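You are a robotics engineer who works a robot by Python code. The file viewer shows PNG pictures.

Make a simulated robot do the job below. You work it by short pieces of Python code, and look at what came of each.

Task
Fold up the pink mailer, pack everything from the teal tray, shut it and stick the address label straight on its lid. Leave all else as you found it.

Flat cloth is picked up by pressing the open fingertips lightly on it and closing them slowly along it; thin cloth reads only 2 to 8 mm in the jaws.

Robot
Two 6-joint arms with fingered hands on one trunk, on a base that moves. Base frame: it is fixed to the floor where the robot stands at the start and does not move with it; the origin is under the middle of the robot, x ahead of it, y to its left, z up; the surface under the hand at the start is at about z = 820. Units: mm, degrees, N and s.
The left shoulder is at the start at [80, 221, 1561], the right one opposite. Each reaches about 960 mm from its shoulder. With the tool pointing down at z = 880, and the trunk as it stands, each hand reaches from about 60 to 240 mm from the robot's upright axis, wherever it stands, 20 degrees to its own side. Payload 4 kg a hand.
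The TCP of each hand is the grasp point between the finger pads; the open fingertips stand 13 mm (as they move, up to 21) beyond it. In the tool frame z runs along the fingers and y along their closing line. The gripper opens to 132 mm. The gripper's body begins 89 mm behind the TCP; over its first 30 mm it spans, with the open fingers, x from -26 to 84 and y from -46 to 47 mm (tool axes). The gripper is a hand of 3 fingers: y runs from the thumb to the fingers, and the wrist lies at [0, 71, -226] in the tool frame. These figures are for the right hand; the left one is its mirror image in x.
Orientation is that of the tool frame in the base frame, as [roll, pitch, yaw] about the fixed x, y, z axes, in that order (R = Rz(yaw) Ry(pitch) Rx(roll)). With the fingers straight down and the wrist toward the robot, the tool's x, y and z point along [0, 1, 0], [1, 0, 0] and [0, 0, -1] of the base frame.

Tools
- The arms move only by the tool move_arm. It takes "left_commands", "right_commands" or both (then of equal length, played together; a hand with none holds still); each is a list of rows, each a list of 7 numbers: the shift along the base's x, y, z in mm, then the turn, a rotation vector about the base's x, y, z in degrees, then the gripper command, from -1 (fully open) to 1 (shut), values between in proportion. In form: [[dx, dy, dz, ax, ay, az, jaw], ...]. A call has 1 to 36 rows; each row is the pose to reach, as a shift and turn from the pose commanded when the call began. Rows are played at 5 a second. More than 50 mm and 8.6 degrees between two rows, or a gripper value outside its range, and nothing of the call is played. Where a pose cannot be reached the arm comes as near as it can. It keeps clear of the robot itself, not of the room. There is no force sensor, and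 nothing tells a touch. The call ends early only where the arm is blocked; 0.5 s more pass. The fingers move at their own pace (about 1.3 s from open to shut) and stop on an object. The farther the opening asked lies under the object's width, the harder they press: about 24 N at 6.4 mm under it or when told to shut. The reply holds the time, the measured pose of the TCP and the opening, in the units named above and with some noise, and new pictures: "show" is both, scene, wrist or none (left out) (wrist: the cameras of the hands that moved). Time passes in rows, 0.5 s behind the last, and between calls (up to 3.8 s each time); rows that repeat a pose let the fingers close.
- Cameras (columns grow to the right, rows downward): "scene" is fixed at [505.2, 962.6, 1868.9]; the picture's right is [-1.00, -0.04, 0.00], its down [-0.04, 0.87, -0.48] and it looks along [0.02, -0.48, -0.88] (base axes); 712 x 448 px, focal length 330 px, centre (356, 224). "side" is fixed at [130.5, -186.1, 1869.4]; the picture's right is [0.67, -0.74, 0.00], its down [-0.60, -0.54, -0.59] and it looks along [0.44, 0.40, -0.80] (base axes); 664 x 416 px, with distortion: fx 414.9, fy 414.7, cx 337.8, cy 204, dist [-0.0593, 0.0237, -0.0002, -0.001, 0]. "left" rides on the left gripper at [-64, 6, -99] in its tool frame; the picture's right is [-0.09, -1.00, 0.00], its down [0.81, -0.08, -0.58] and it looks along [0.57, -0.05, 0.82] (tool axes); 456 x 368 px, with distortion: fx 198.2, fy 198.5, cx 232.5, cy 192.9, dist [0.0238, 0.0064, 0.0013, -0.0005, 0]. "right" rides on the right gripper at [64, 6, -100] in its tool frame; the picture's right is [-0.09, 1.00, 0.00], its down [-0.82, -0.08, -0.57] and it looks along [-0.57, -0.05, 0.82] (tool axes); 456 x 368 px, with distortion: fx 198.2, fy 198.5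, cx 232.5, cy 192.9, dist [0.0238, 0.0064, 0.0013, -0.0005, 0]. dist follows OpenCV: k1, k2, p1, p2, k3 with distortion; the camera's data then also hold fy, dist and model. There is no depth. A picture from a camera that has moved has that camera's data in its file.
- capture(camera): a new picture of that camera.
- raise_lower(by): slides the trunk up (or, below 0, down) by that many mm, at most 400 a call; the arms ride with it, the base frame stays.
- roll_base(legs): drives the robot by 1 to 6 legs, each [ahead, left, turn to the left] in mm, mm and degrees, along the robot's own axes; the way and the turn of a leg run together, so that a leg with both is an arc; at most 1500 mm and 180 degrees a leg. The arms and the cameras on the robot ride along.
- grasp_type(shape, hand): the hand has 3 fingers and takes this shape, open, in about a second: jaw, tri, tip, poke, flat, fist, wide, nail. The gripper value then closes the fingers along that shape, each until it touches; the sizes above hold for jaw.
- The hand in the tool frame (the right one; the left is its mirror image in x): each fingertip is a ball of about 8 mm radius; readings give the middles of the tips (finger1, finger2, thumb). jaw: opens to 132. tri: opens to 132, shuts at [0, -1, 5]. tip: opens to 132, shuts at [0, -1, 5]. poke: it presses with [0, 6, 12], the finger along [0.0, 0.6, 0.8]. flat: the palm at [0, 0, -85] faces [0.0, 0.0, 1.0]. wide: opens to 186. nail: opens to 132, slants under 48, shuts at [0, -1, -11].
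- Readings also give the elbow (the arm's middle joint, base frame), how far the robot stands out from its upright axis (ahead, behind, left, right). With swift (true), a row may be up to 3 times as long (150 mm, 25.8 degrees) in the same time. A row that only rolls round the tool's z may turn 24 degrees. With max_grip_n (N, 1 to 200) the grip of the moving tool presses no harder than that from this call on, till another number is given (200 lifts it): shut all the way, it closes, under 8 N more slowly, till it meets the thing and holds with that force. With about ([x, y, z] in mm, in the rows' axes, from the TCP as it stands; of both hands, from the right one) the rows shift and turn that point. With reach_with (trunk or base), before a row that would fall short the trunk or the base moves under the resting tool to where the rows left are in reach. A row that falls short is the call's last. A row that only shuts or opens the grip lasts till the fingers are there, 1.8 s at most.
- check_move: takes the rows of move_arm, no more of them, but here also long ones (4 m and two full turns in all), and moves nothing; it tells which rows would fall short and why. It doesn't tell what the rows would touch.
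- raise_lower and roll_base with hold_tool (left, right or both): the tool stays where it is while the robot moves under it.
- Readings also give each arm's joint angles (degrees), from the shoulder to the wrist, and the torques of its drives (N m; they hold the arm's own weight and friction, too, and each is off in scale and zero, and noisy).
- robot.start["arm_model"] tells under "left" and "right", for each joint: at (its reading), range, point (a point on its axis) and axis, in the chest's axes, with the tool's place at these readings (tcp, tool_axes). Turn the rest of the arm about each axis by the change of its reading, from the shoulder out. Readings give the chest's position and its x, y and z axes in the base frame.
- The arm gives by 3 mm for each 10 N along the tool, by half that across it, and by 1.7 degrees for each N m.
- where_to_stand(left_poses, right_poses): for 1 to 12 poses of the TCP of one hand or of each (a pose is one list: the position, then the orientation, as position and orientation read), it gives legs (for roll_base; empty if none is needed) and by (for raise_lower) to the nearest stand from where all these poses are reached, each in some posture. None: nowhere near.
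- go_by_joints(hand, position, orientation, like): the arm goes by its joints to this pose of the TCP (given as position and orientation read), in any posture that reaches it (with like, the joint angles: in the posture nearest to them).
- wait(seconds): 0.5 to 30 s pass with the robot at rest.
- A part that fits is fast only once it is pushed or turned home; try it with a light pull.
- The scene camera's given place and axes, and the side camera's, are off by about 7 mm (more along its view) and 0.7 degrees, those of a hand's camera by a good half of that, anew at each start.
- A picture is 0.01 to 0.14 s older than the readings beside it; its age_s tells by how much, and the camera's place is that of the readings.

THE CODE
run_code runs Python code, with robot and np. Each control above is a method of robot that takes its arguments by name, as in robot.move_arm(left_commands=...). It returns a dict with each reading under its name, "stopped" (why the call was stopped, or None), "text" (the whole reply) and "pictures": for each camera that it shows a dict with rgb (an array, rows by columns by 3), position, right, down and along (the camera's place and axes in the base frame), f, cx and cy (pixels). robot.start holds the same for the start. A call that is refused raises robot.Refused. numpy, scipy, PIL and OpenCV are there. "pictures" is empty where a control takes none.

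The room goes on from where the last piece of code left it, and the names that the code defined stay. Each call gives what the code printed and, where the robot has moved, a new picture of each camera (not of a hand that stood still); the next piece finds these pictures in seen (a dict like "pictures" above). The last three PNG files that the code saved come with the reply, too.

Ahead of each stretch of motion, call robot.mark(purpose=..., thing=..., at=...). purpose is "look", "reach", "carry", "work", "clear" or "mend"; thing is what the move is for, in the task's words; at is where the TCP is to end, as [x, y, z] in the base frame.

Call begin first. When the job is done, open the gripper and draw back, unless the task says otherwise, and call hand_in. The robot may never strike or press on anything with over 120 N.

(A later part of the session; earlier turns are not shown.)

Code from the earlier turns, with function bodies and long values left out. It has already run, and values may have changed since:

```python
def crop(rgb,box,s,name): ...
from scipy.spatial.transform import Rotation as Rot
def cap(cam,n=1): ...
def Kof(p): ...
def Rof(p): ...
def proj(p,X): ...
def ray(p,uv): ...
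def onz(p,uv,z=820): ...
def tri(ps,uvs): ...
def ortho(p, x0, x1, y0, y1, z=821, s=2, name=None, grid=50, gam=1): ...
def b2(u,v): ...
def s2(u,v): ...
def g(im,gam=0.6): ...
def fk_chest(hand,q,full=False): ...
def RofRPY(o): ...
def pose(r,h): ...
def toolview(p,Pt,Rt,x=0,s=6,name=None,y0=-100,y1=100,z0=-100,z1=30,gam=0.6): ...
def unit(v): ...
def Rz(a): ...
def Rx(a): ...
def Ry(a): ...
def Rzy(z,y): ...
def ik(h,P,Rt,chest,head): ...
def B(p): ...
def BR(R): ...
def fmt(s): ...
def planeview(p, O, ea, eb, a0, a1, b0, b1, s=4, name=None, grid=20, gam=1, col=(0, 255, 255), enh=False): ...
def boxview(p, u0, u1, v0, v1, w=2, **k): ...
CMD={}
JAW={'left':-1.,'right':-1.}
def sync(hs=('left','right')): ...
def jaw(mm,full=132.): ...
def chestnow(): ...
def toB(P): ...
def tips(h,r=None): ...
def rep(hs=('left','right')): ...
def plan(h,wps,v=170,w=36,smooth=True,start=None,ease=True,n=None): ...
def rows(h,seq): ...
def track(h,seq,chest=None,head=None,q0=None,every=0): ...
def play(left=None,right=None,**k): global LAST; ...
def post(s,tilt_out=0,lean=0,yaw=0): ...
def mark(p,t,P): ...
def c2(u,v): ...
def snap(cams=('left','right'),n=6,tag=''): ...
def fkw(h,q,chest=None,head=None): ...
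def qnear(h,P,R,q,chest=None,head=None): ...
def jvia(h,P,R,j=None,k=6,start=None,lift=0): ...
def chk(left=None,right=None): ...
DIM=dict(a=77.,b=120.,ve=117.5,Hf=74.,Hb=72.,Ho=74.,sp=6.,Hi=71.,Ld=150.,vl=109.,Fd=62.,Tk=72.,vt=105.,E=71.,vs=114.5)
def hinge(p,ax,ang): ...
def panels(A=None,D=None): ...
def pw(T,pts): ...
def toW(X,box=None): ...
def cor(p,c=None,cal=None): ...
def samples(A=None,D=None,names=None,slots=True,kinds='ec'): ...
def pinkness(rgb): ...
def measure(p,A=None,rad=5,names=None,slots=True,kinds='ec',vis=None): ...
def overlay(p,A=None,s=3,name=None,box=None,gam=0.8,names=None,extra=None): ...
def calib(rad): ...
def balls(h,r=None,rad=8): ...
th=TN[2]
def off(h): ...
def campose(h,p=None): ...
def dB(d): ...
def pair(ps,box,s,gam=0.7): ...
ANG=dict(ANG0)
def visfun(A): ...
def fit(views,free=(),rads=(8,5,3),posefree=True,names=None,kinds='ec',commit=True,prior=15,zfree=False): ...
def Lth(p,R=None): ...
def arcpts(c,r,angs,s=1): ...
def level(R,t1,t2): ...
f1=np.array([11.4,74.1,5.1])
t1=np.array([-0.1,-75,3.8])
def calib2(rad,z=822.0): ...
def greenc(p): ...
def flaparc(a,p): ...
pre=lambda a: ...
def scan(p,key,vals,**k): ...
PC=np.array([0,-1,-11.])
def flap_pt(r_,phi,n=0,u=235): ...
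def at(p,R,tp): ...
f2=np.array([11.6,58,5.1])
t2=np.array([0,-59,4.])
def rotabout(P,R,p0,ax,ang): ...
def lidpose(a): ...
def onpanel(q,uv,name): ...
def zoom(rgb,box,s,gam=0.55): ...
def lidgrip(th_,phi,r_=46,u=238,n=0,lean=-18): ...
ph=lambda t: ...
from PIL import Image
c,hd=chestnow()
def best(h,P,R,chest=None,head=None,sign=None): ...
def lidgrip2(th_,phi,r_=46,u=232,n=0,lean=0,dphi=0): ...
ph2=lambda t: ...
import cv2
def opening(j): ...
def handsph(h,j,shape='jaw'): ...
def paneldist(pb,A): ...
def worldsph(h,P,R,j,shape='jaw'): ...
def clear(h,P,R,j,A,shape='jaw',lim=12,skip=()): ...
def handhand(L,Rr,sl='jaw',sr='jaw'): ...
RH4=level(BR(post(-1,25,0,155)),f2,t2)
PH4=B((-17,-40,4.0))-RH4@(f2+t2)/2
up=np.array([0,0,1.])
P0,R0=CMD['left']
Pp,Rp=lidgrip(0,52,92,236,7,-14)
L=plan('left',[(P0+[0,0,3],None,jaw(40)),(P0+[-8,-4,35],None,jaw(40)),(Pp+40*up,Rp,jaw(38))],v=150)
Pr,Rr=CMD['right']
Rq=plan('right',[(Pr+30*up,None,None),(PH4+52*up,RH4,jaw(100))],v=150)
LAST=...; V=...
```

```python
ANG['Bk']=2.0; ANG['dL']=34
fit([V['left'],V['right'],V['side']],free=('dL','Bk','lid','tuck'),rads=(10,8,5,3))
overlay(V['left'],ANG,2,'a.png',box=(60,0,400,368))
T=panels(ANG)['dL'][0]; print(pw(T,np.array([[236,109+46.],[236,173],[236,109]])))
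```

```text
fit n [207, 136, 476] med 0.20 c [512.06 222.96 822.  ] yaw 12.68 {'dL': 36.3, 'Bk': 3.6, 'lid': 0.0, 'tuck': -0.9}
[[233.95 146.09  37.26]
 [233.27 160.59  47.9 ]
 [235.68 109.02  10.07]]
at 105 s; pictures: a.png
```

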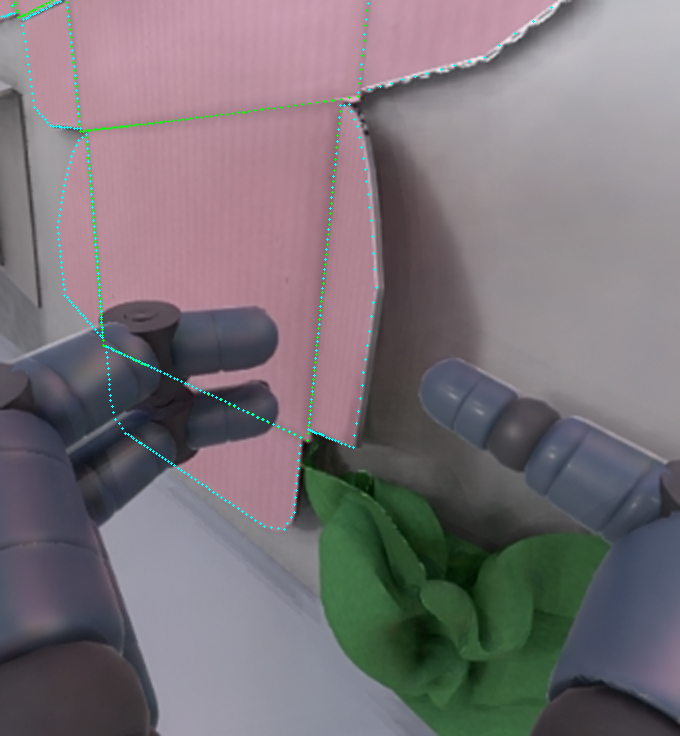

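```python
EL=np.array([1.8,-0.4,1.5])
def lg(t,phi,r_=46,n=0,lean=-14,u=236):
    P,R=lidgrip(t,phi,r_,u,n,lean); return P+EL,R
ph=lambda t: np.interp(t,[3.6,20,55,90,105],[47,45,28,6,0])
PH4=B((-17,-40,4.0))-RH4@(f2+t2)/2
L=plan('left',[(*lg(3.6,49,66,6),jaw(38)),(*lg(3.6,47,46,4),jaw(36))],v=60)
st=L[-1]; L+=plan('left',[(*lg(3.6,47,46,0),1.0)],start=st,n=4,ease=False); L+=[L[-1]]*2
Rq=plan('right',[(PH4,RH4,jaw(100))],v=30)
L2=plan('left',[(*lg(t,ph(t)),1.0) for t in (8,14,22,30)],v=70,start=L[-1])
track('left',L+L2)
if chk(L+L2,Rq):
    mark('reach','lid dust flap of the pink mailer',L[-1][0]); play(L,Rq); rep(('left',))
    mark('work','back wall and lid of the pink mailer',L2[-1][0]); play(L2); rep()
    V=snap(('left','right','side'),4)
    ANG.update(Bk=30,dL=ph(30)); overlay(V['side'],ANG,3,'a.png',box=(220,80,470,350))
```

```text
left 18 rows, margin 4.8 max step 8.3 end [   3.   25.   95.    8. -101.  -96.]
check: ok
t 108.1 stopped None chest [47.8, 201.5, 1300.8]
left tcpB [231.7 130.6  38.6] err [-1.3 -1.  -0.7] [-0.4 -0.1 -0.1] open 3.6 nail
   tips tool [[-12.3, 7.5, -12.3], [11.8, 7.9, -13.6], [0.6, -7.0, -15.3]] 
   tips box [[221.8, 135.4, 54.0], [245.7, 131.9, 52.4], [235.7, 145.7, 44.7]]
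   q [1.5, 43.3, 0.0, 56.1, 3.3, -106.3, -93.3] tau [-0.98, 21.97, -1.47, 6.52, 0.03, -0.1, -0.17]
t 110.1 stopped None chest [47.7, 201.3, 1300.8]
left tcpB [197.8 133.  100.7] err [-4.2 -1.6 -0.9] [ 0.1 -0.  -0.1] open 2.1 nail
   tips tool [[-11.9, 7.0, -12.3], [11.7, 7.1, -12.2], [0.6, -7.0, -15.3]] 
   tips box [[183.0, 139.8, 109.3], [204.6, 135.2, 117.6], [199.5, 148.7, 106.4]]
   q [3.0, 24.5, 0.0, 96.5, 7.8, -101.3, -95.8] tau [0.49, 18.32, -1.3, 8.17, 0.1, 0.62, 0.0]
right tcpB [-12.  -36.1  17.7] err [3.8 0.6 7.2] [ 0.5 -0.4  0.4] open 100.0 jaw
   tips tool [[12.6, 58.0, 5.1], [-12.1, 56.6, 6.1], [-0.2, -59.6, 3.1]] 
   tips box [[-69.5, -22.4, 10.4], [-59.0, -1.9, 19.5], [43.5, -57.6, 12.4]]
   q [-16.5, -8.1, 0.0, 125.7, -3.6, -74.3, -139.0] tau [0.92, 1.02, 0.2, 1.05, -1.58, -0.76, -0.47]
at 110 s; pictures: scene, right, left, side, a.png
```

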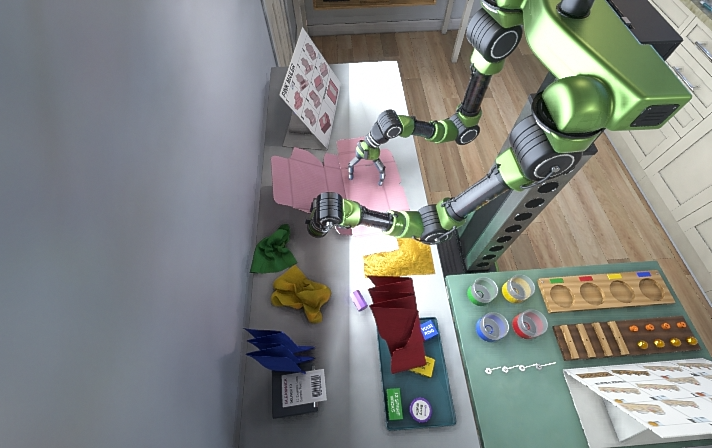

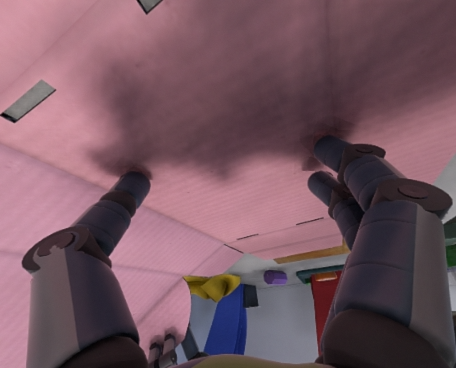

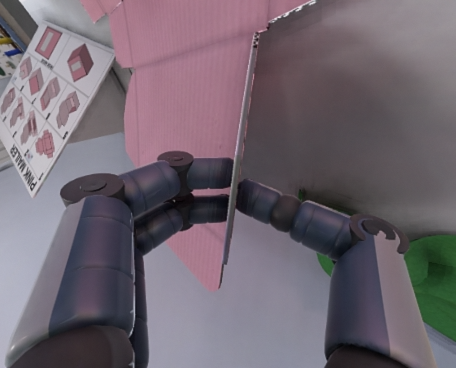

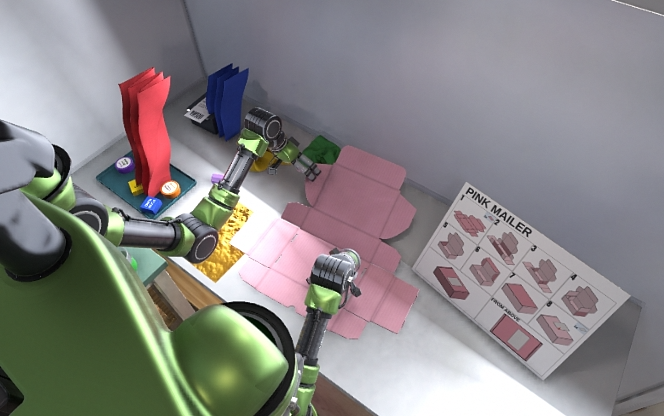

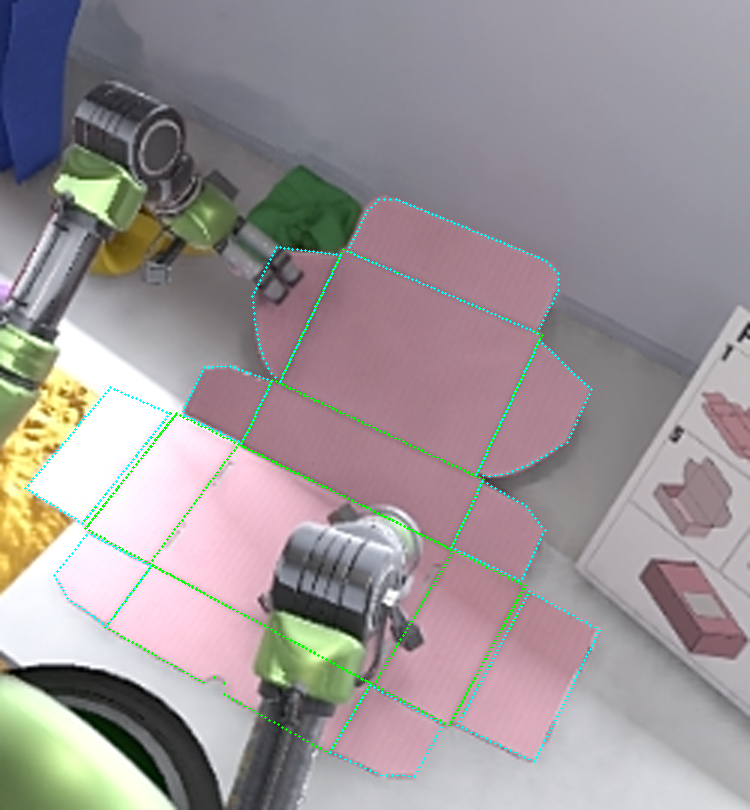

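```python
EL=np.array([3.0,0.8,1.0])
ph=lambda t: np.interp(t,[3.6,20,55,90,102],[47,45,28,4,-4])
L2=plan('left',[(*lg(t,ph(t)),1.0) for t in (38,46,55,64,73,82,90,95,100)],v=80)
track('left',L2,every=4)
if chk(L2):
    mark('work','back wall and lid of the pink mailer',L2[-1][0]); play(L2); rep()
    V=snap(('left','right','side','scene'),4)
    ANG.update(Bk=100,dL=ph(100)); fit([V['side'],V['right'],V['scene']],free=('Bk','lid','tuck','dL','dR','eBL','eBR')); overlay(V['side'],ANG,3,'a.png',box=(200,80,450,350))
```

```text
left 0 [  4.  23.  98.   9. -99. -97.] m 16
left 4 [   9.    9.  115.   24.  -80. -110.] m 32
left 8 [  16.    0.  117.   51.  -66. -139.] m 30
left 12 [  20.   -3.  116.   75.  -67. -170.] m 2
left 13 rows, margin 1.6 max step 9.0 end [  20.   -3.  116.   75.  -67. -170.]
check: ok
t 113.4 stopped None chest [45.0, 201.1, 1301.2]
left tcpB [ 52.3 145.1 156.7] err [-0.5  0.7  0.4] [ 0.  -0.2  0.1] open 1.2 nail
   tips tool [[-11.8, 8.2, -10.7], [11.7, 7.1, -12.2], [0.6, -7.0, -15.3]] 
   tips box [[46.3, 158.7, 146.6], [43.1, 154.4, 169.6], [59.0, 159.5, 162.3]]
   q [19.7, -3.7, 0.0, 116.5, 74.8, -67.5, -170.2] tau [-1.15, 7.48, -1.56, 6.71, 0.71, 0.18, -0.05]
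right tcpB [-12.  -35.9  17.9] err [3.8 0.8 7.4] [ 0.4 -0.5  0.5] open 101.0 jaw
   tips tool [[12.6, 58.0, 5.1], [-12.1, 56.6, 6.1], [-0.2, -59.6, 3.1]] 
   tips box [[-69.6, -22.4, 10.5], [-59.2, -1.8, 19.6], [43.5, -57.2, 12.7]]
   q [-16.4, -8.1, 0.0, 125.5, -3.4, -74.2, -139.2] tau [0.76, 1.28, 0.26, 0.43, -1.38, -1.14, -0.48]
fit n [477, 174, 133] med 0.16 c [511.19 222.81 822.  ] yaw 13.06 {'Bk': 92.4, 'lid': 6.0, 'tuck': 0.9, 'dL': 12.0, 'dR': 1.9, 'eBL': 1.1, 'eBR': 1.2}
at 113 s; pictures: scene, left, side, a.png
```

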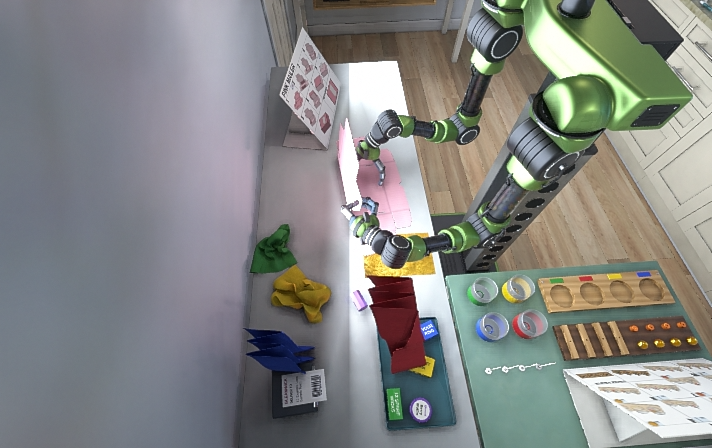

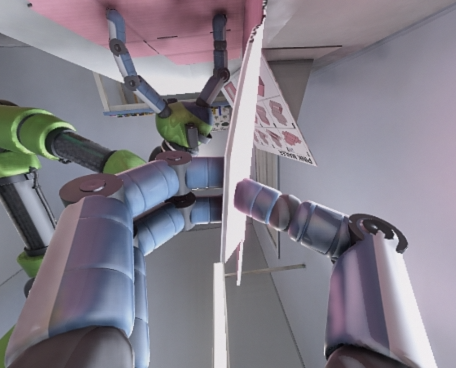

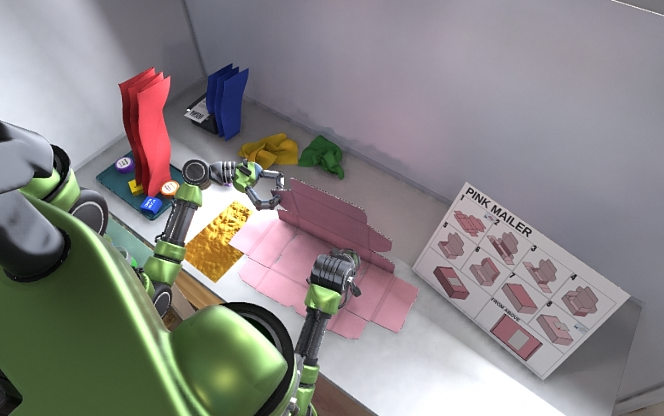

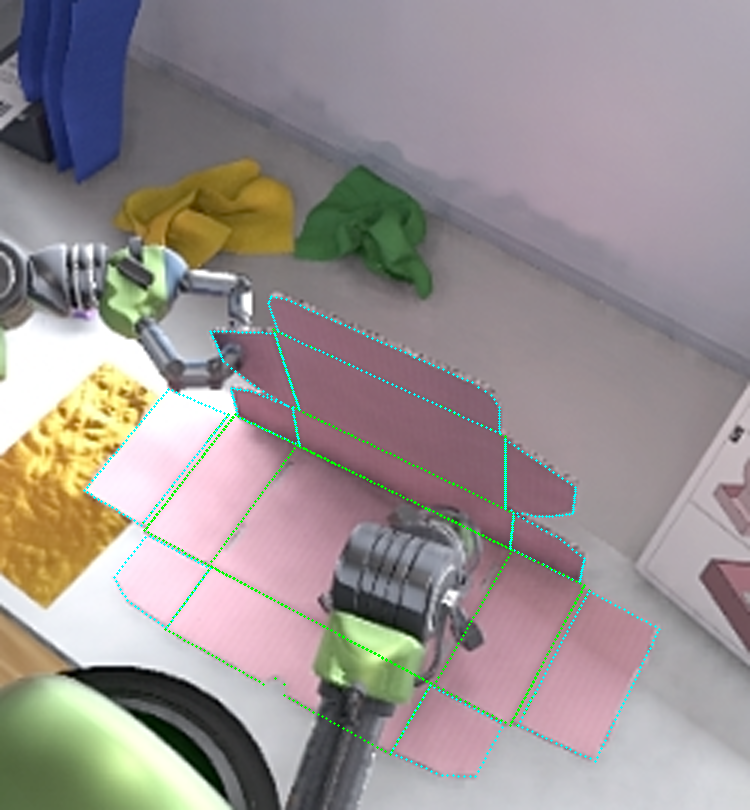

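```python
for k in range(2):
    LAST=robot.wait(seconds=20)
    V=snap(('left','right','side','scene'),6)
    fit([V['side'],V['right'],V['scene'],V['left']],free=('Bk','lid','tuck','dL','dR'),rads=(4,3))
rep()
```

```text
fit n [471, 175, 135, 107] med 0.16 c [511.35 223.11 822.  ] yaw 13.10 {'Bk': 92.6, 'lid': 5.8, 'tuck': 1.0, 'dL': 13.1, 'dR': 1.7}
fit n [477, 174, 134, 107] med 0.18 c [511.33 223.09 822.  ] yaw 13.09 {'Bk': 92.7, 'lid': 5.8, 'tuck': 0.9, 'dL': 12.0, 'dR': 1.3}
t 153.4 stopped None chest [45.2, 201.1, 1301.2]
left tcpB [ 54.1 144.6 156.6] err [-0.3  0.8  0.3] [-0.  -0.1  0. ] open 0.6 nail
   tips tool [[-11.8, 7.7, -12.5], [11.7, 5.5, -12.0], [0.0, -7.0, -13.8]] 
   tips box [[48.8, 160.0, 147.1], [46.7, 153.7, 169.7], [61.1, 157.6, 161.2]]
   q [19.8, -3.7, 0.0, 116.4, 74.8, -67.6, -170.2] tau [-1.36, 6.82, -1.42, 6.84, 0.62, 0.28, -0.2]
right tcpB [-11.3 -36.7  17.2] err [4.1 0.2 6.7] [ 0.3 -0.6  0.3] open 99.5 jaw
   tips tool [[11.4, 59.7, 5.1], [-12.0, 57.9, 5.0], [-0.2, -59.6, 3.1]] 
   tips box [[-69.8, -20.9, 10.2], [-59.5, -2.1, 19.7], [44.0, -58.6, 12.2]]
   q [-16.5, -8.1, 0.0, 125.5, -3.7, -73.9, -139.0] tau [0.07, 0.9, 0.72, 0.9, -0.94, -1.38, -0.39]
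at 153 s; pictures: scene, side
```

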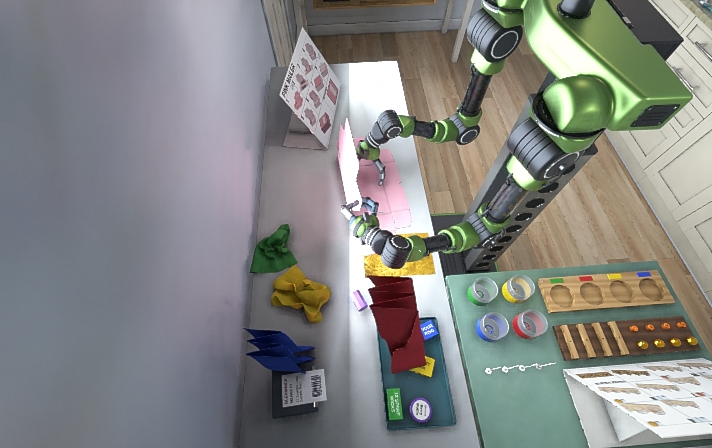

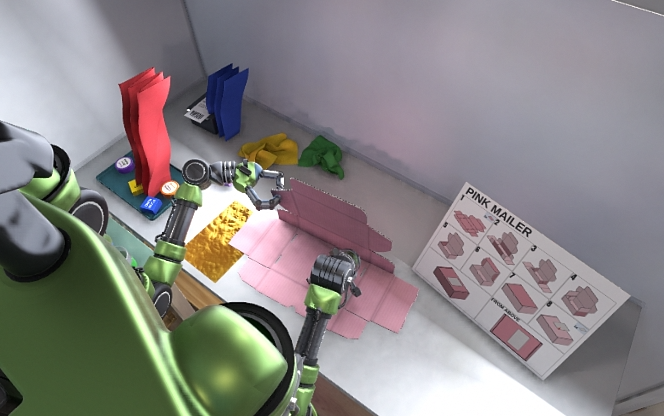

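```python
P0,R0=CMD['left']
mark('clear','lid dust flap of the pink mailer',P0)
play([(P0,R0,jaw(42))]); rep(('left',))
V=snap(('left','right','side','scene'),6)
ANG.update(Bk=88,lid=4,dL=12)
fit([V['side'],V['right'],V['scene'],V['left']],free=('Bk','lid','tuck','dL','dR'),rads=(10,6,4,3))
Image.fromarray(np.hstack([overlay(V['left'],ANG,2),overlay(V['side'],ANG,3,box=(220,130,430,375))[:736]]) if False else overlay(V['left'],ANG,2)).save('a.png')
```

```text
t 156.0 stopped None chest [45.3, 201.3, 1301.2]
left tcpB [ 52.5 143.9 154.7] err [-2.   0.1 -1.6] [ 0.  -0.2  0. ] open 41.6 nail
   tips tool [[-12.4, 29.4, -11.0], [11.6, 29.0, -11.6], [0.1, -28.7, -11.7]] 
   tips box [[26.0, 159.0, 140.4], [22.0, 153.8, 163.5], [80.8, 153.7, 162.7]]
   q [19.6, -3.7, 0.0, 116.3, 74.9, -67.4, -170.4] tau [-1.91, 6.57, -1.36, 7.09, 0.98, 0.3, 0.0]
fit n [336, 168, 118, 144] med 0.22 c [511.07 223.36 822.  ] yaw 13.01 {'Bk': 72.2, 'lid': 23.0, 'tuck': -8.8, 'dL': 1.7, 'dR': -0.1}
at 156 s; pictures: scene, left, side, a.png
```

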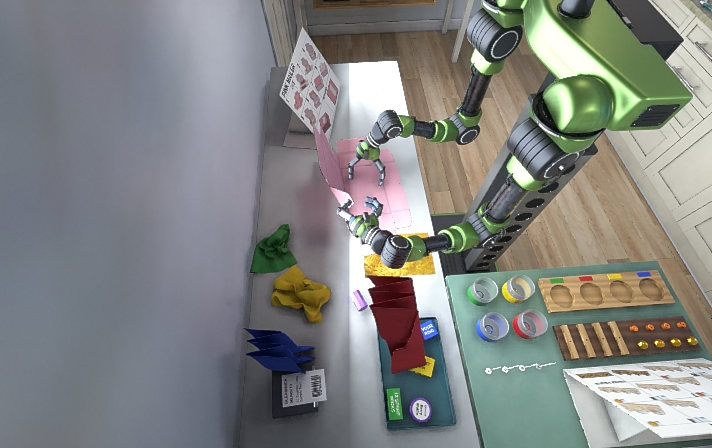

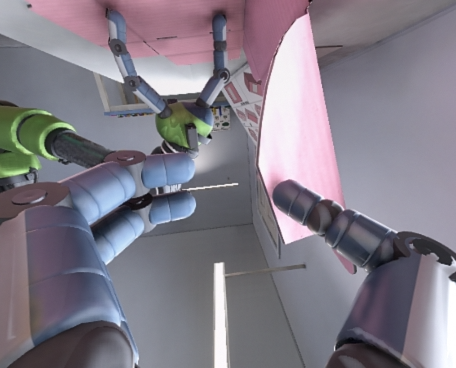

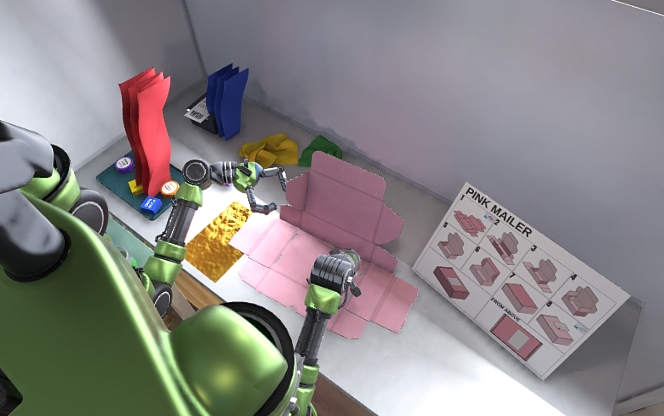

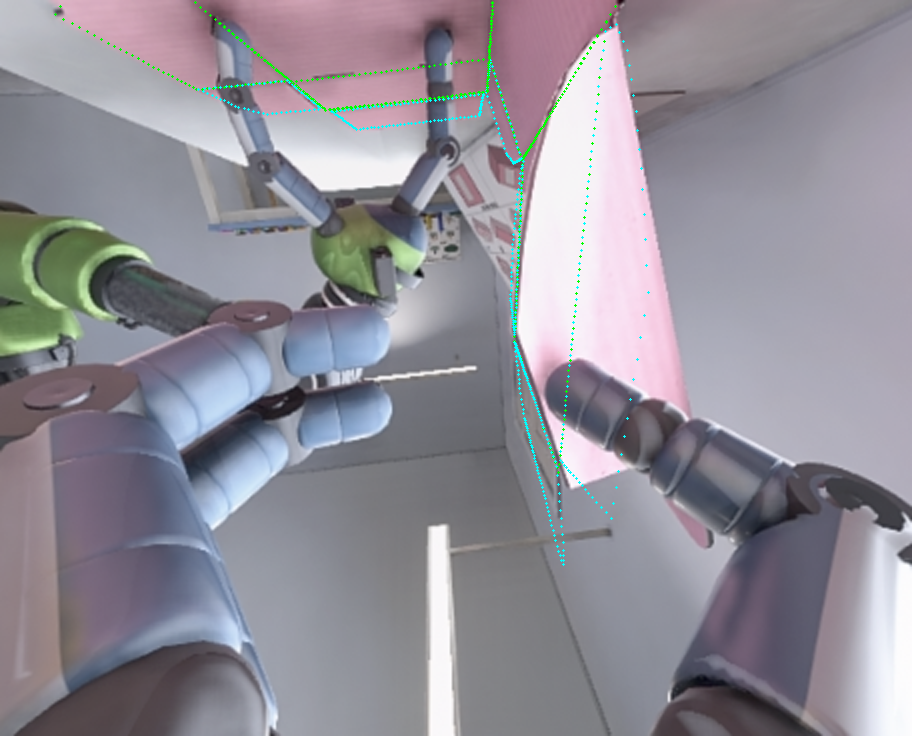

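```python
ANG.update(Bk=72,lid=6,tuck=0,dL=38,dR=0)
fit([V['side'],V['right'],V['scene'],V['left']],free=('Bk','lid','tuck','dL','dR'),rads=(10,8,6,4,3))
overlay(V['left'],ANG,2,'a.png'); overlay(V['side'],ANG,3,'b.png',box=(220,120,430,375))
print(paneldist(np.array([[80.8,153.7,162.7]]),ANG)['dL'])
T=panels(ANG)['dL'][0]; print((np.array([80.8,153.7,162.7])-T[:3,3])@T[:3,:3])
```

```text
fit n [470, 173, 150, 146] med 0.19 c [511.05 223.62 822.  ] yaw 13.00 {'Bk': 72.4, 'lid': 1.6, 'tuck': 0.9, 'dL': 54.7, 'dR': 1.1}
[11.56]
[234.25 169.98 -11.56]
at 156 s; pictures: a.png, b.png
```

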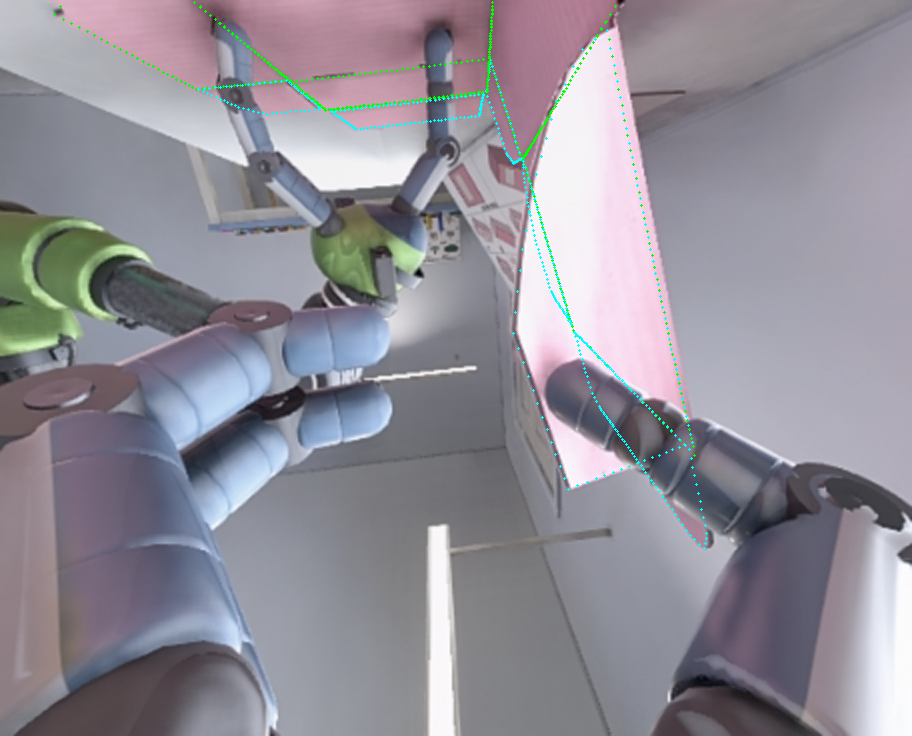

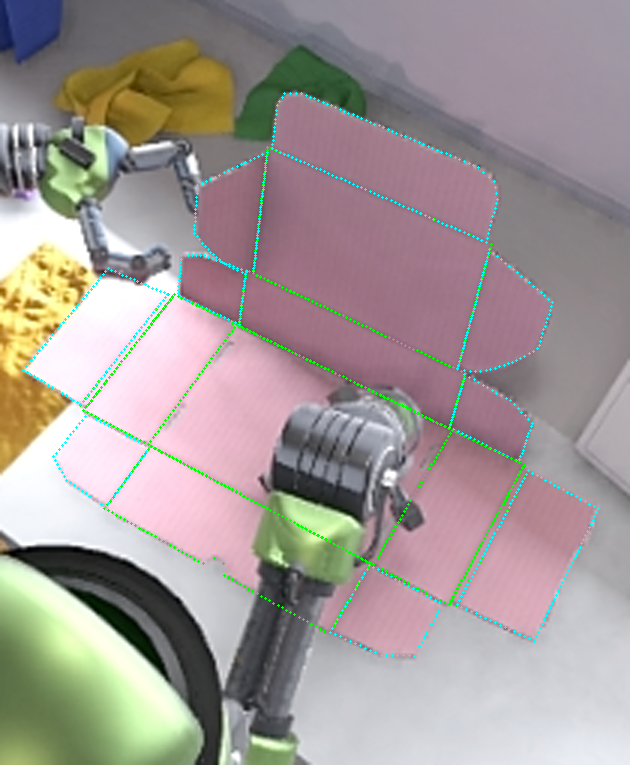

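```python
THN=np.array([0.1,-29.0,-11.7])
def lidthumb(t,v_,n=9.5,rho=159,phh=20,lean=-14,tp=THN):
    R=Rx(-(90-phh))@Ry(-lean)@post(1,0,0,90)
    P,R=at((DIM['a']+rho,v_,1-n),R,tp); return rotabout(P,R,(DIM['a'],0,1.0),(0,-1,0),t)
W=[(*lidthumb(67,133,-16,phh=8),None),(*lidthumb(60,112,9.5,phh=15),None),(*lidthumb(52,108,9.5,phh=18),None),(*lidthumb(42,108,9.5,phh=20),None)]
L=plan('left',W,v=80); track('left',L)
for (P,R,j),t in zip(W,(67,60,52,42)): print(t,clear('left',P,R,jaw(42),{**ANG,'Bk':t,'lid':0,'dL':42},'nail'))
if chk(L):
    mark('clear','back wall and lid of the pink mailer',L[-1][0]); play(L); rep(('left',))
    V=snap(('left','right','side','scene'),4)
    ANG.update(Bk=43,lid=-2,dL=42)
    fit([V['side'],V['right'],V['scene'],V['left']],free=('Bk','lid','tuck','dL','dR'),rads=(10,8,6,4,3))
    overlay(V['left'],ANG,2,'a.png'); overlay(V['side'],ANG,3,'b.png',box=(220,120,430,375))
```

```text
left 13 rows, margin 6.2 max step 9.2 end [   5.   20.   96.   27.  -86. -105.]
67 thtip/dL:-5 th/dL:-3
60 thtip/dL:1 thtip/lid:1 th/lid:2 th/dL:2 f1/dL:9 f2/dL:11
52 th/dL:0 th/lid:1 thtip/dL:1 thtip/lid:1 body/dL:7
42 th/dL:0 th/lid:0 thtip/dL:1 thtip/lid:1 body/dL:6
check: ok
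t 159.2 stopped None chest [46.9, 202.1, 1302.3]
left tcpB [181.4  88.6 115.2] err [-2.   1.2 -0.5] [ 0.1 -0.  -0.3] open 42.3 nail
   tips tool [[-12.4, 29.4, -11.0], [11.6, 29.0, -11.6], [0.7, -31.8, -12.4]] 
   tips box [[152.9, 91.6, 132.9], [171.7, 86.7, 147.0], [201.6, 110.6, 98.5]]
   q [4.7, 18.8, 0.0, 98.0, 27.4, -86.4, -104.6] tau [-2.51, 14.84, -1.53, 6.63, 0.61, 0.44, -0.1]
fit n [393, 169, 209, 80] med 0.22 c [511.17 222.8  822.  ] yaw 13.12 {'Bk': 20.9, 'lid': 36.2, 'tuck': -49.5, 'dL': 42.0, 'dR': -15.4}
at 159 s; pictures: scene, left, side, a.png, b.png
```

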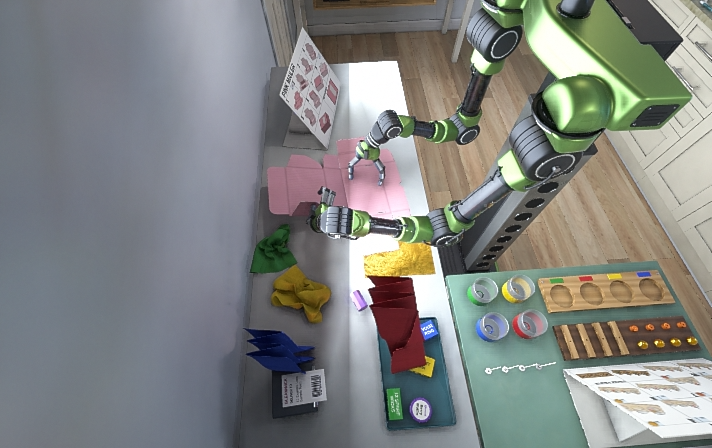

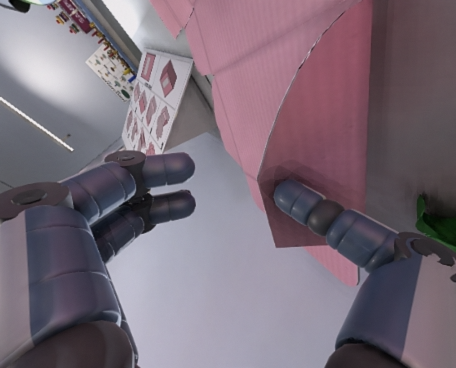

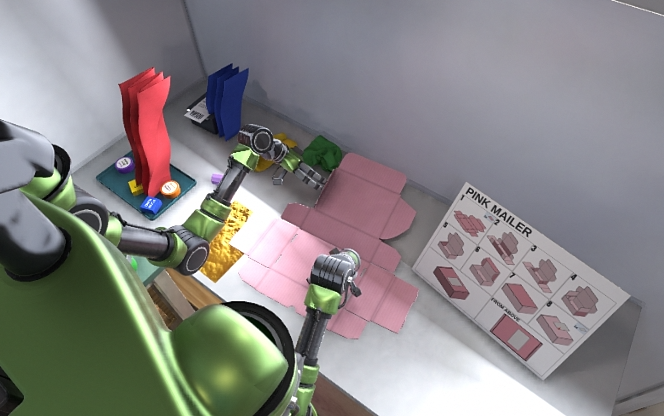

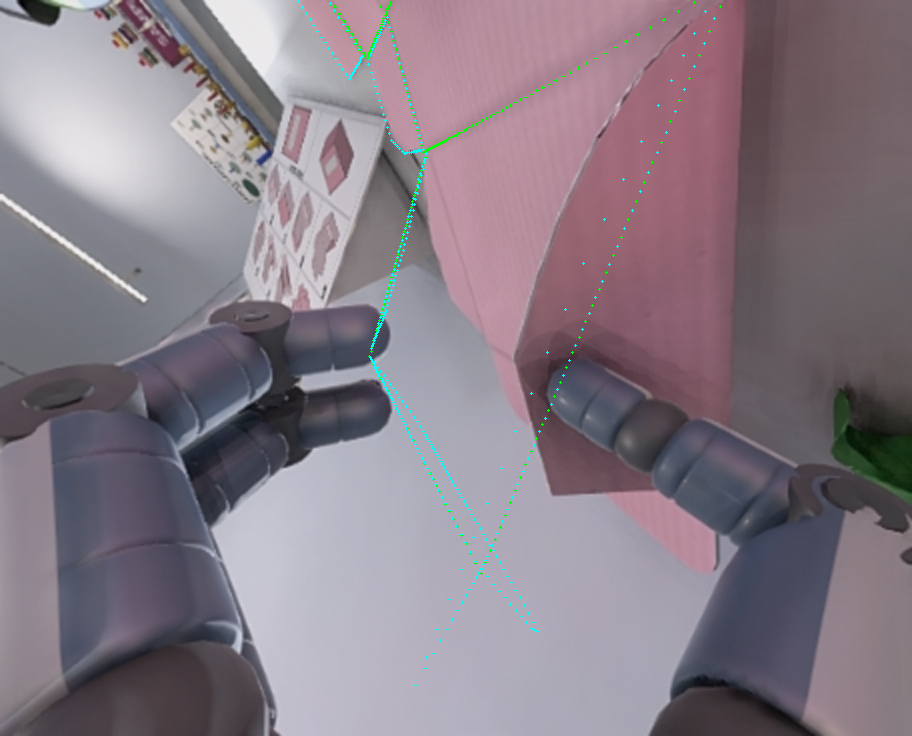

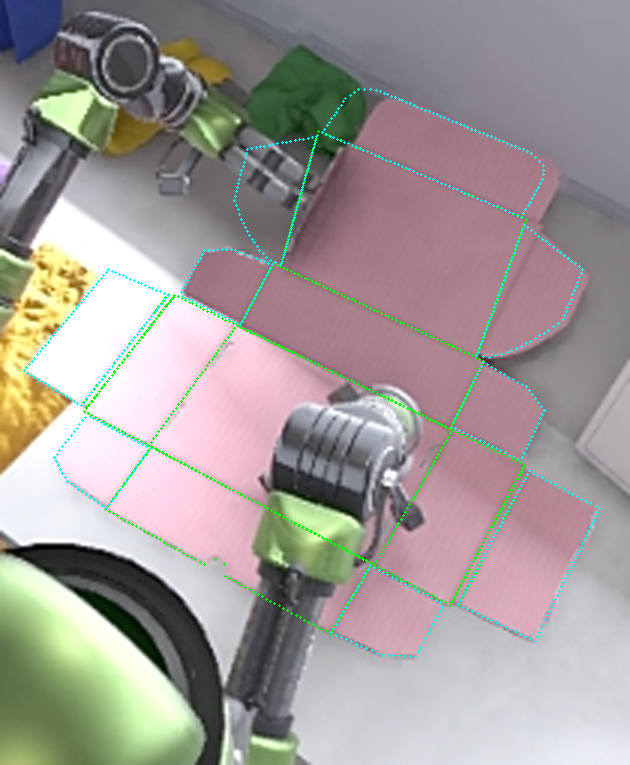

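```python
ANG.update(Bk=21,lid=-3,tuck=-1,dL=108,dR=0)
fit([V['side'],V['right'],V['scene'],V['left']],free=('Bk','lid','tuck','dL','dR'),rads=(10,8,6,4,3))
overlay(V['left'],ANG,2,'a.png'); overlay(V['side'],ANG,3,'b.png',box=(220,120,430,375))
T=panels(ANG)['dL'][0]; print((np.array([201.6,110.6,98.5])-T[:3,3])@T[:3,:3])
```

```text
fit n [441, 195, 325, 153] med 0.17 c [511.13 223.26 822.  ] yaw 13.15 {'Bk': 21.0, 'lid': -2.5, 'tuck': -1.4, 'dL': 104.7, 'dR': 0.4}
[226.47 157.68 -14.3 ]
at 159 s; pictures: a.png, b.png
```

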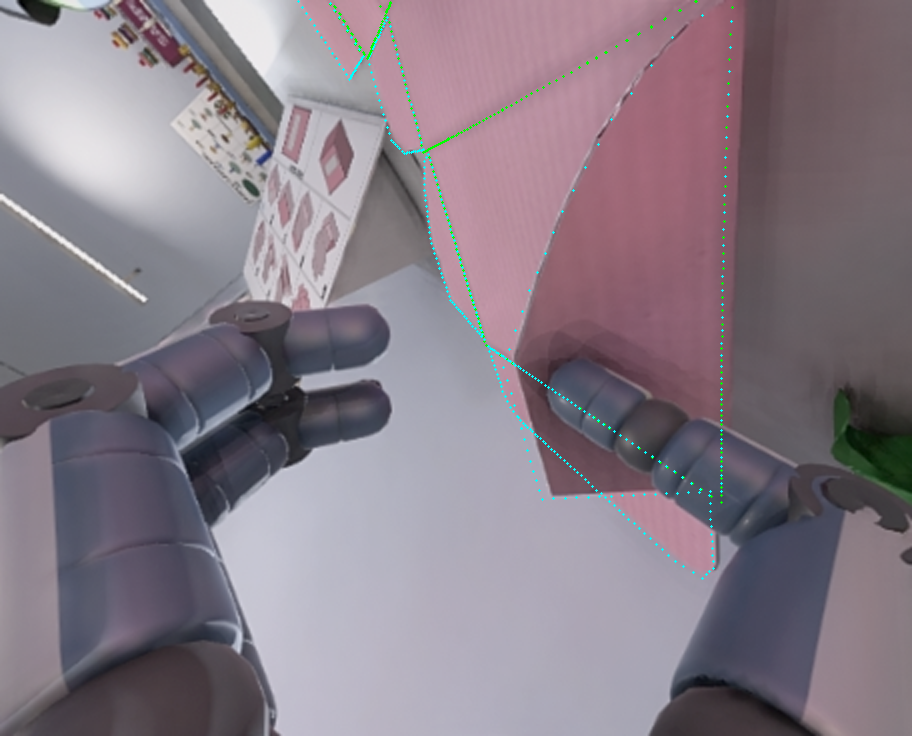

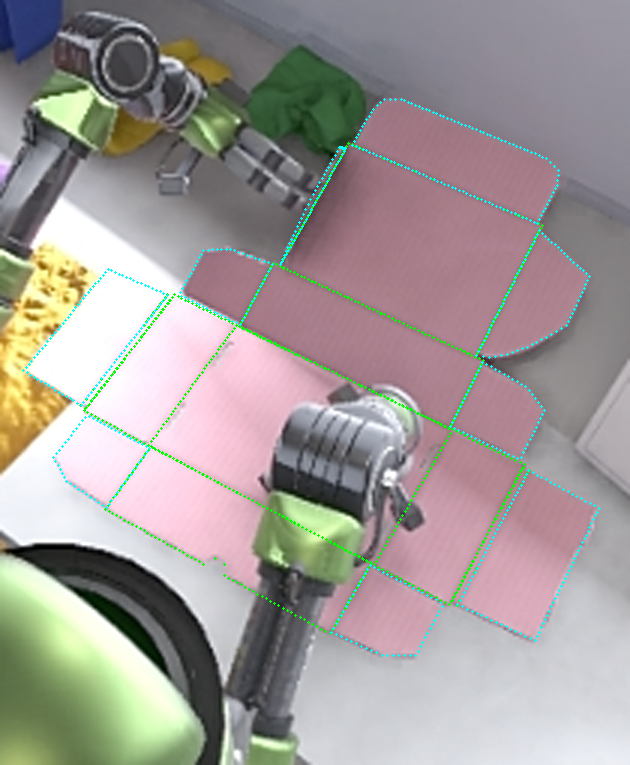

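```python
print(th)
THS=np.array([0.3,-30.2,-12.2])
def pre2(t): return np.interp(t,[0,20,50,70,95,125,170],[6,7,6,4.5,4,13,16])
def farc(t,v_,R_=None,p=None):
    R_=DIM['Hf'] if R_ is None else R_; p=pre2(t) if p is None else p; a=np.radians(t)
    return np.array([-(DIM['a']+3.5+(R_-p)*np.cos(a)),v_,10.5+(R_-p)*np.sin(a)])
c,hd=chestnow()
for dz in (0,60,120,180,240):
    ch=c+[0,0,dz]; o=[]
    for t in (0,90,145):
        m,q=best('right',*at(farc(t,-25),post(-1,0,22,0),THS),ch); o.append('%3d %s'%(m,np.round(q[[0,1,3,4,5,6]]).astype(int)))
    print(dz,'A',' | '.join(o)); o=[]
    for p_ in ((30,-275,9),(30,-203,80),(30,-135,30)):
        m,q=best('right',*at(p_,post(-1,22,0,90),THS),ch); o.append('%3d %s'%(m,np.round(q[[0,1,3,4,5,6]]).astype(int)))
    print(dz,'B',' | '.join(o)); o=[]
    for tl,yw in ((0,90),(20,90),(20,70)):
        m,q=best('left',*at((40,90,5),post(1,tl,0,yw),(0,0,5)),ch); o.append('%3d %s'%(m,np.round(q[[0,1,3,4,5,6]]).astype(int)))
    print(dz,'H',' | '.join(o))
```

```text
[  0.3 -30.2 -12.2]
0 A -21 [ -31   -8  128   10 -137   30] | -33 [ -27    7  125   11 -149   28] | -26 [ -24   10  114    8 -141   23]
0 B   4 [   7   15  101  -19 -110 -112] |  -8 [  -2   18  110  -22 -124 -109] |  -4 [ -11   14  106  -21 -119  -97]
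0 H -14 [ -27   18   95  -43 -130  -79] |  -9 [ -18   12  105  -22 -124  -76] | -19 [ -17   15  101  -15 -134  -57]
60 A -11 [ -31  -11  121    9 -126   27] | -23 [ -27    2  119    9 -138   25] | -16 [ -24    7  107    7 -131   21]
60 B  13 [   7   12   94  -18 -101 -109] |   0 [  -2   13  105  -20 -115 -105] |   4 [ -11   11  100  -19 -110  -94]
60 H  -7 [ -27   16   88  -39 -123  -71] |   0 [ -18   10   98  -20 -115  -72] | -10 [ -17   13   94  -14 -125  -54]
120 A  -1 [ -31  -12  112    8 -116   26] | -13 [ -27   -1  112    7 -128   23] |  -6 [ -24    5  100    6 -122   19]
120 B  23 [   7   11   85  -18  -92 -106] |   8 [  -2   11   98  -19 -106 -101] |  13 [ -11    9   92  -19 -101  -91]
120 H   0 [ -27   15   79  -36 -115  -64] |   8 [ -18    8   89  -19 -106  -68] |   0 [ -17   12   85  -12 -116  -52]
180 A   8 [ -31  -12  101    7 -106   24] |  -3 [ -27   -3  104    7 -118   21] |   3 [ -24    4   90    6 -112   18]
180 B  32 [   7   12   74  -18  -82 -103] |  18 [ -2   9  90 -18 -97 -98] |  23 [-11   9  82 -18 -92 -87]
180 H   9 [ -27   17   67  -33 -106  -58] |  18 [-18   9  79 -18 -96 -65] |   9 [ -17   12   74  -11 -106  -50]
240 A  18 [-31 -10  90   7 -96  23] |   6 [ -27   -3   94    6 -108   20] |  13 [ -24    5   79    5 -102   17]
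240 B  43 [  7  15  60 -19 -71 -99] |  27 [ -2  10  79 -18 -87 -95] |  33 [-11  11  69 -18 -82 -84]
240 H  19 [-27  21  50 -32 -95 -51] |  29 [-18  12  65 -18 -86 -61] |  20 [-17  15  59 -11 -94 -47]
at 159 s; pictures: none, as the robot has not moved
```

```python
print(f1,t1)
ch=c+[0,0,275]
RL=level(BR(post(1,0,0,90)),f1*[0,1,1],t1); 
def holdL(u_,v_,w_): return B((u_,v_,w_))-RL@(f1*[0,1,1]+t1)/2,RL
PL,_=holdL(42,92,0)
print(best('left',PL,RL,ch)); print(clear('left',*holdL(42,92,9),-1,{**ANG,'F':150,'dL':60},lim=20,skip=('table','base','oL')))
RS=post(-1,0,22,0)
vv=lambda t: np.interp(t,[0,95,150],[25,25,-35])
for t in (0,50,80,95,110,125,140,150):
    P,R=at(farc(t,vv(t)),RS,THS); m,q=best('right',P,R,ch)
    print(t,round(m),np.round(q[[0,1,3,4,5,6]]),handhand((*holdL(42,92,9),-1),(P,R,jaw(42)),'jaw','nail'),clear('right',P,R,jaw(42),{**ANG,'F':t},'nail',lim=8))
```

```text
[11.4 74.1  5.1] [ -0.1 -75.    3.8]
(18.10723178582676, array([-26.81,  27.37,   0.  ,  31.11, -31.98, -84.54, -45.04]))
f1tip/Bk:15 f1/Bk:17
0 26 [-39.  -5.  78.   9. -89.  30.] (71, 'cam', 'f1') thtip/F:0 thtip/table:2 th/F:3 th/table:4
50 17 [-37.  -4.  87.   9. -98.  29.] (38, 'cam', 'f1') thtip/F:-4 th/F:-2
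80 14 [ -34.   -0.   85.    8. -101.   27.] (23, 'cam', 'f1') thtip/F:-3 th/F:-0
95 14 [ -33.    2.   83.    8. -101.   26.] (22, 'cam', 'f1') thtip/F:-2 th/F:1
110 15 [ -30.    4.   80.    7. -100.   23.] (14, 'wrist', 'wrist') thtip/F:-2 th/F:0
125 17 [-27.   5.  76.   6. -98.  20.] (2, 'wrist', 'wrist') thtip/F:-1 th/F:2
140 19 [-25.   6.  72.   5. -96.  17.] (-5, 'wrist', 'wrist') thtip/F:1 th/F:4
150 20 [-23.   7.  70.   5. -95.  15.] (-7, 'wrist', 'wrist') thtip/F:1 th/F:4
at 159 s; pictures: none, as the robot has not moved
```

```python
ch=c+[0,0,260]
tl=lambda t: np.interp(t,[0,80,150],[0,0,22])
def fpose(t,p=None,dv=0): return at(farc(t,vv(t)+dv,p=p),post(-1,tl(t),22,0),THS)
for t in (0,50,80,95,110,125,140,150):
    P,R=fpose(t); m,q=best('right',P,R,ch)
    print(t,round(m),np.round(q[[0,1,3,4,5,6]]),handhand((*holdL(42,92,9),-1),(P,R,jaw(42)),'jaw','nail'))
print(best('left',PL,RL,ch), best('right',*CMD['right'],ch))
# intermediate pose of the left hand, reachable at both trunk heights
for tlt in (20,35,50):
    P,R=at((60,190,70),post(1,tlt,0,90),(0,0,0)); print(tlt,[round(best('left',P,R,c+[0,0,z],sign=-1)[0]) for z in (0,130,260)], clear('left',P,R,-1,{**ANG,'dL':55},lim=30))
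```

```text
0 23 [-39.  -6.  82.   9. -92.  30.] (71, 'cam', 'f1')
50 14 [ -37.   -5.   90.    9. -101.   30.] (38, 'cam', 'f1')
80 11 [ -34.   -1.   88.    8. -104.   28.] (23, 'cam', 'f1')
95 13 [ -31.    0.   87.   11. -102.   23.] (25, 'cam', 'f1')
110 15 [ -25.    1.   85.   14. -100.   17.] (24, 'wrist', 'wrist')
125 17 [-19.   2.  81.  17. -98.  10.] (26, 'f2', 'f1tip')
140 19 [-14.   4.  76.  20. -96.   3.] (34, 'f2', 'f1tip')
150 20 [-11.   5.  72.  22. -95.  -2.] (43, 'f2', 'f1tip')
(25.901545547219314, array([-26.81,  24.07,   0.  ,  39.78, -31.82, -89.1 , -47.89])) (39.648621099746464, array([ -16.63,   -6.62,    0.  ,   78.2 ,   -8.48,  -28.9 , -132.35]))
20 [-14, 5, 26] 
35 [-12, 9, 31] thtip/iL:14 thtip/table:15 th/iL:19 th/table:20
50 [-7, 14, 36] thtip/iL:0 thtip/table:2 th/iL:4 th/table:6 thtip/sL:26
at 159 s; pictures: none, as the robot has not moved
```

```python
P0,R0=CMD['left']
cands=[]
for pb,tlt,ln in (((150,175,120),55,0),((130,180,120),50,0),((110,185,120),50,10)):
    P,R=at(pb,post(1,tlt,ln,90),(0,0,0)); print(pb,[(round(best('left',P,R,c+[0,0,z],sign=-1)[0])) for z in (0,130,260)], clear('left',P,R,jaw(100),{**ANG,'dL':55},lim=30)); cands.append((P,R))
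print(best('left',P0,R0)[1], Rot.from_matrix(cands[0][1]@R0.T).magnitude()*57.3)
```

```text
(150, 175, 120) [-6, 12, 35] 
(130, 180, 120) [-10, 9, 31] 
(110, 185, 120) [-6, 14, 36] 
[   4.62   19.38    0.     96.65   27.13  -85.56 -104.66] 40.34534217342245
at 159 s; pictures: none, as the robot has not moved
```

```python
P0,R0=CMD['left']; P1=B((160,185,135))
print([(round(best('left',P1,R0,c+[0,0,z],sign=-1)[0])) for z in (0,130,260)], clear('left',P1,R0,jaw(42),{**ANG,'dL':55},'nail',lim=30))
L=plan('left',[(B((178,135,122)),R0,None),(P1,R0,None)],v=110)
Pr,Rr=CMD['right']; Rq=plan('right',[(Pr+[0,0,1],None,None),(Pr+dB((-10,-25,0))+[0,0,50],None,None)],v=80)
Rq=[CMD['right']+(JAW['right'],)]*3+Rq
if chk(L,Rq):
    mark('clear','pink mailer',P1); play(L,Rq)
    LAST=robot.raise_lower(by=260,hold_tool='both'); print(LAST['stopped']); rep(); sync()
    V=snap(('left','right','side','scene'),4)
    ANG.update(Bk=21,lid=-2,dL=55)
    fit([V['side'],V['right'],V['scene'],V['left']],free=('Bk','lid','tuck','dL','dR'),rads=(10,8,6,4,3))
    overlay(V['left'],ANG,2,'a.png')
```

```text
[21, 38, 34] 
check: ok
None
t 166.6 stopped None chest [48.3, 202.6, 1561.3]
left tcpB [158.7 185.8 134.5] err [-1.3  0.8 -0.5] [ 0.1 -0.  -0.4] open 42.3 nail
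   tips tool [[-12.4, 29.4, -11.0], [11.6, 29.0, -11.6], [0.7, -31.8, -12.4]] 
   tips box [[130.2, 188.9, 152.2], [149.0, 183.9, 166.3], [179.0, 207.6, 117.8]]
   q [16.8, 15.1, 0.0, 62.6, 39.2, -59.7, -137.5] tau [-1.93, 12.96, -1.49, 7.16, 0.56, 0.08, -0.04]
right tcpB [-23.4 -63.4  58.7] err [ 1.9 -1.3 -1.8] [0.2 0.2 0.1] open 101.6 jaw
   tips tool [[12.0, 57.9, 4.9], [-12.0, 57.9, 5.0], [-0.2, -59.6, 3.1]] 
   tips box [[-80.5, -48.6, 52.4], [-71.3, -28.6, 62.0], [31.7, -85.6, 52.8]]
   q [-11.8, -11.6, 0.0, 92.1, -0.6, -37.7, -142.8] tau [-0.92, 6.39, 0.72, 7.82, 0.06, 0.42, 0.07]
fit n [409, 273, 369, 232] med 0.23 c [510.76 222.92 822.  ] yaw 13.02 {'Bk': 28.6, 'lid': -2.6, 'tuck': -1.1, 'dL': 50.1, 'dR': 1.1}
at 167 s; pictures: scene, right, left, side, a.png
```

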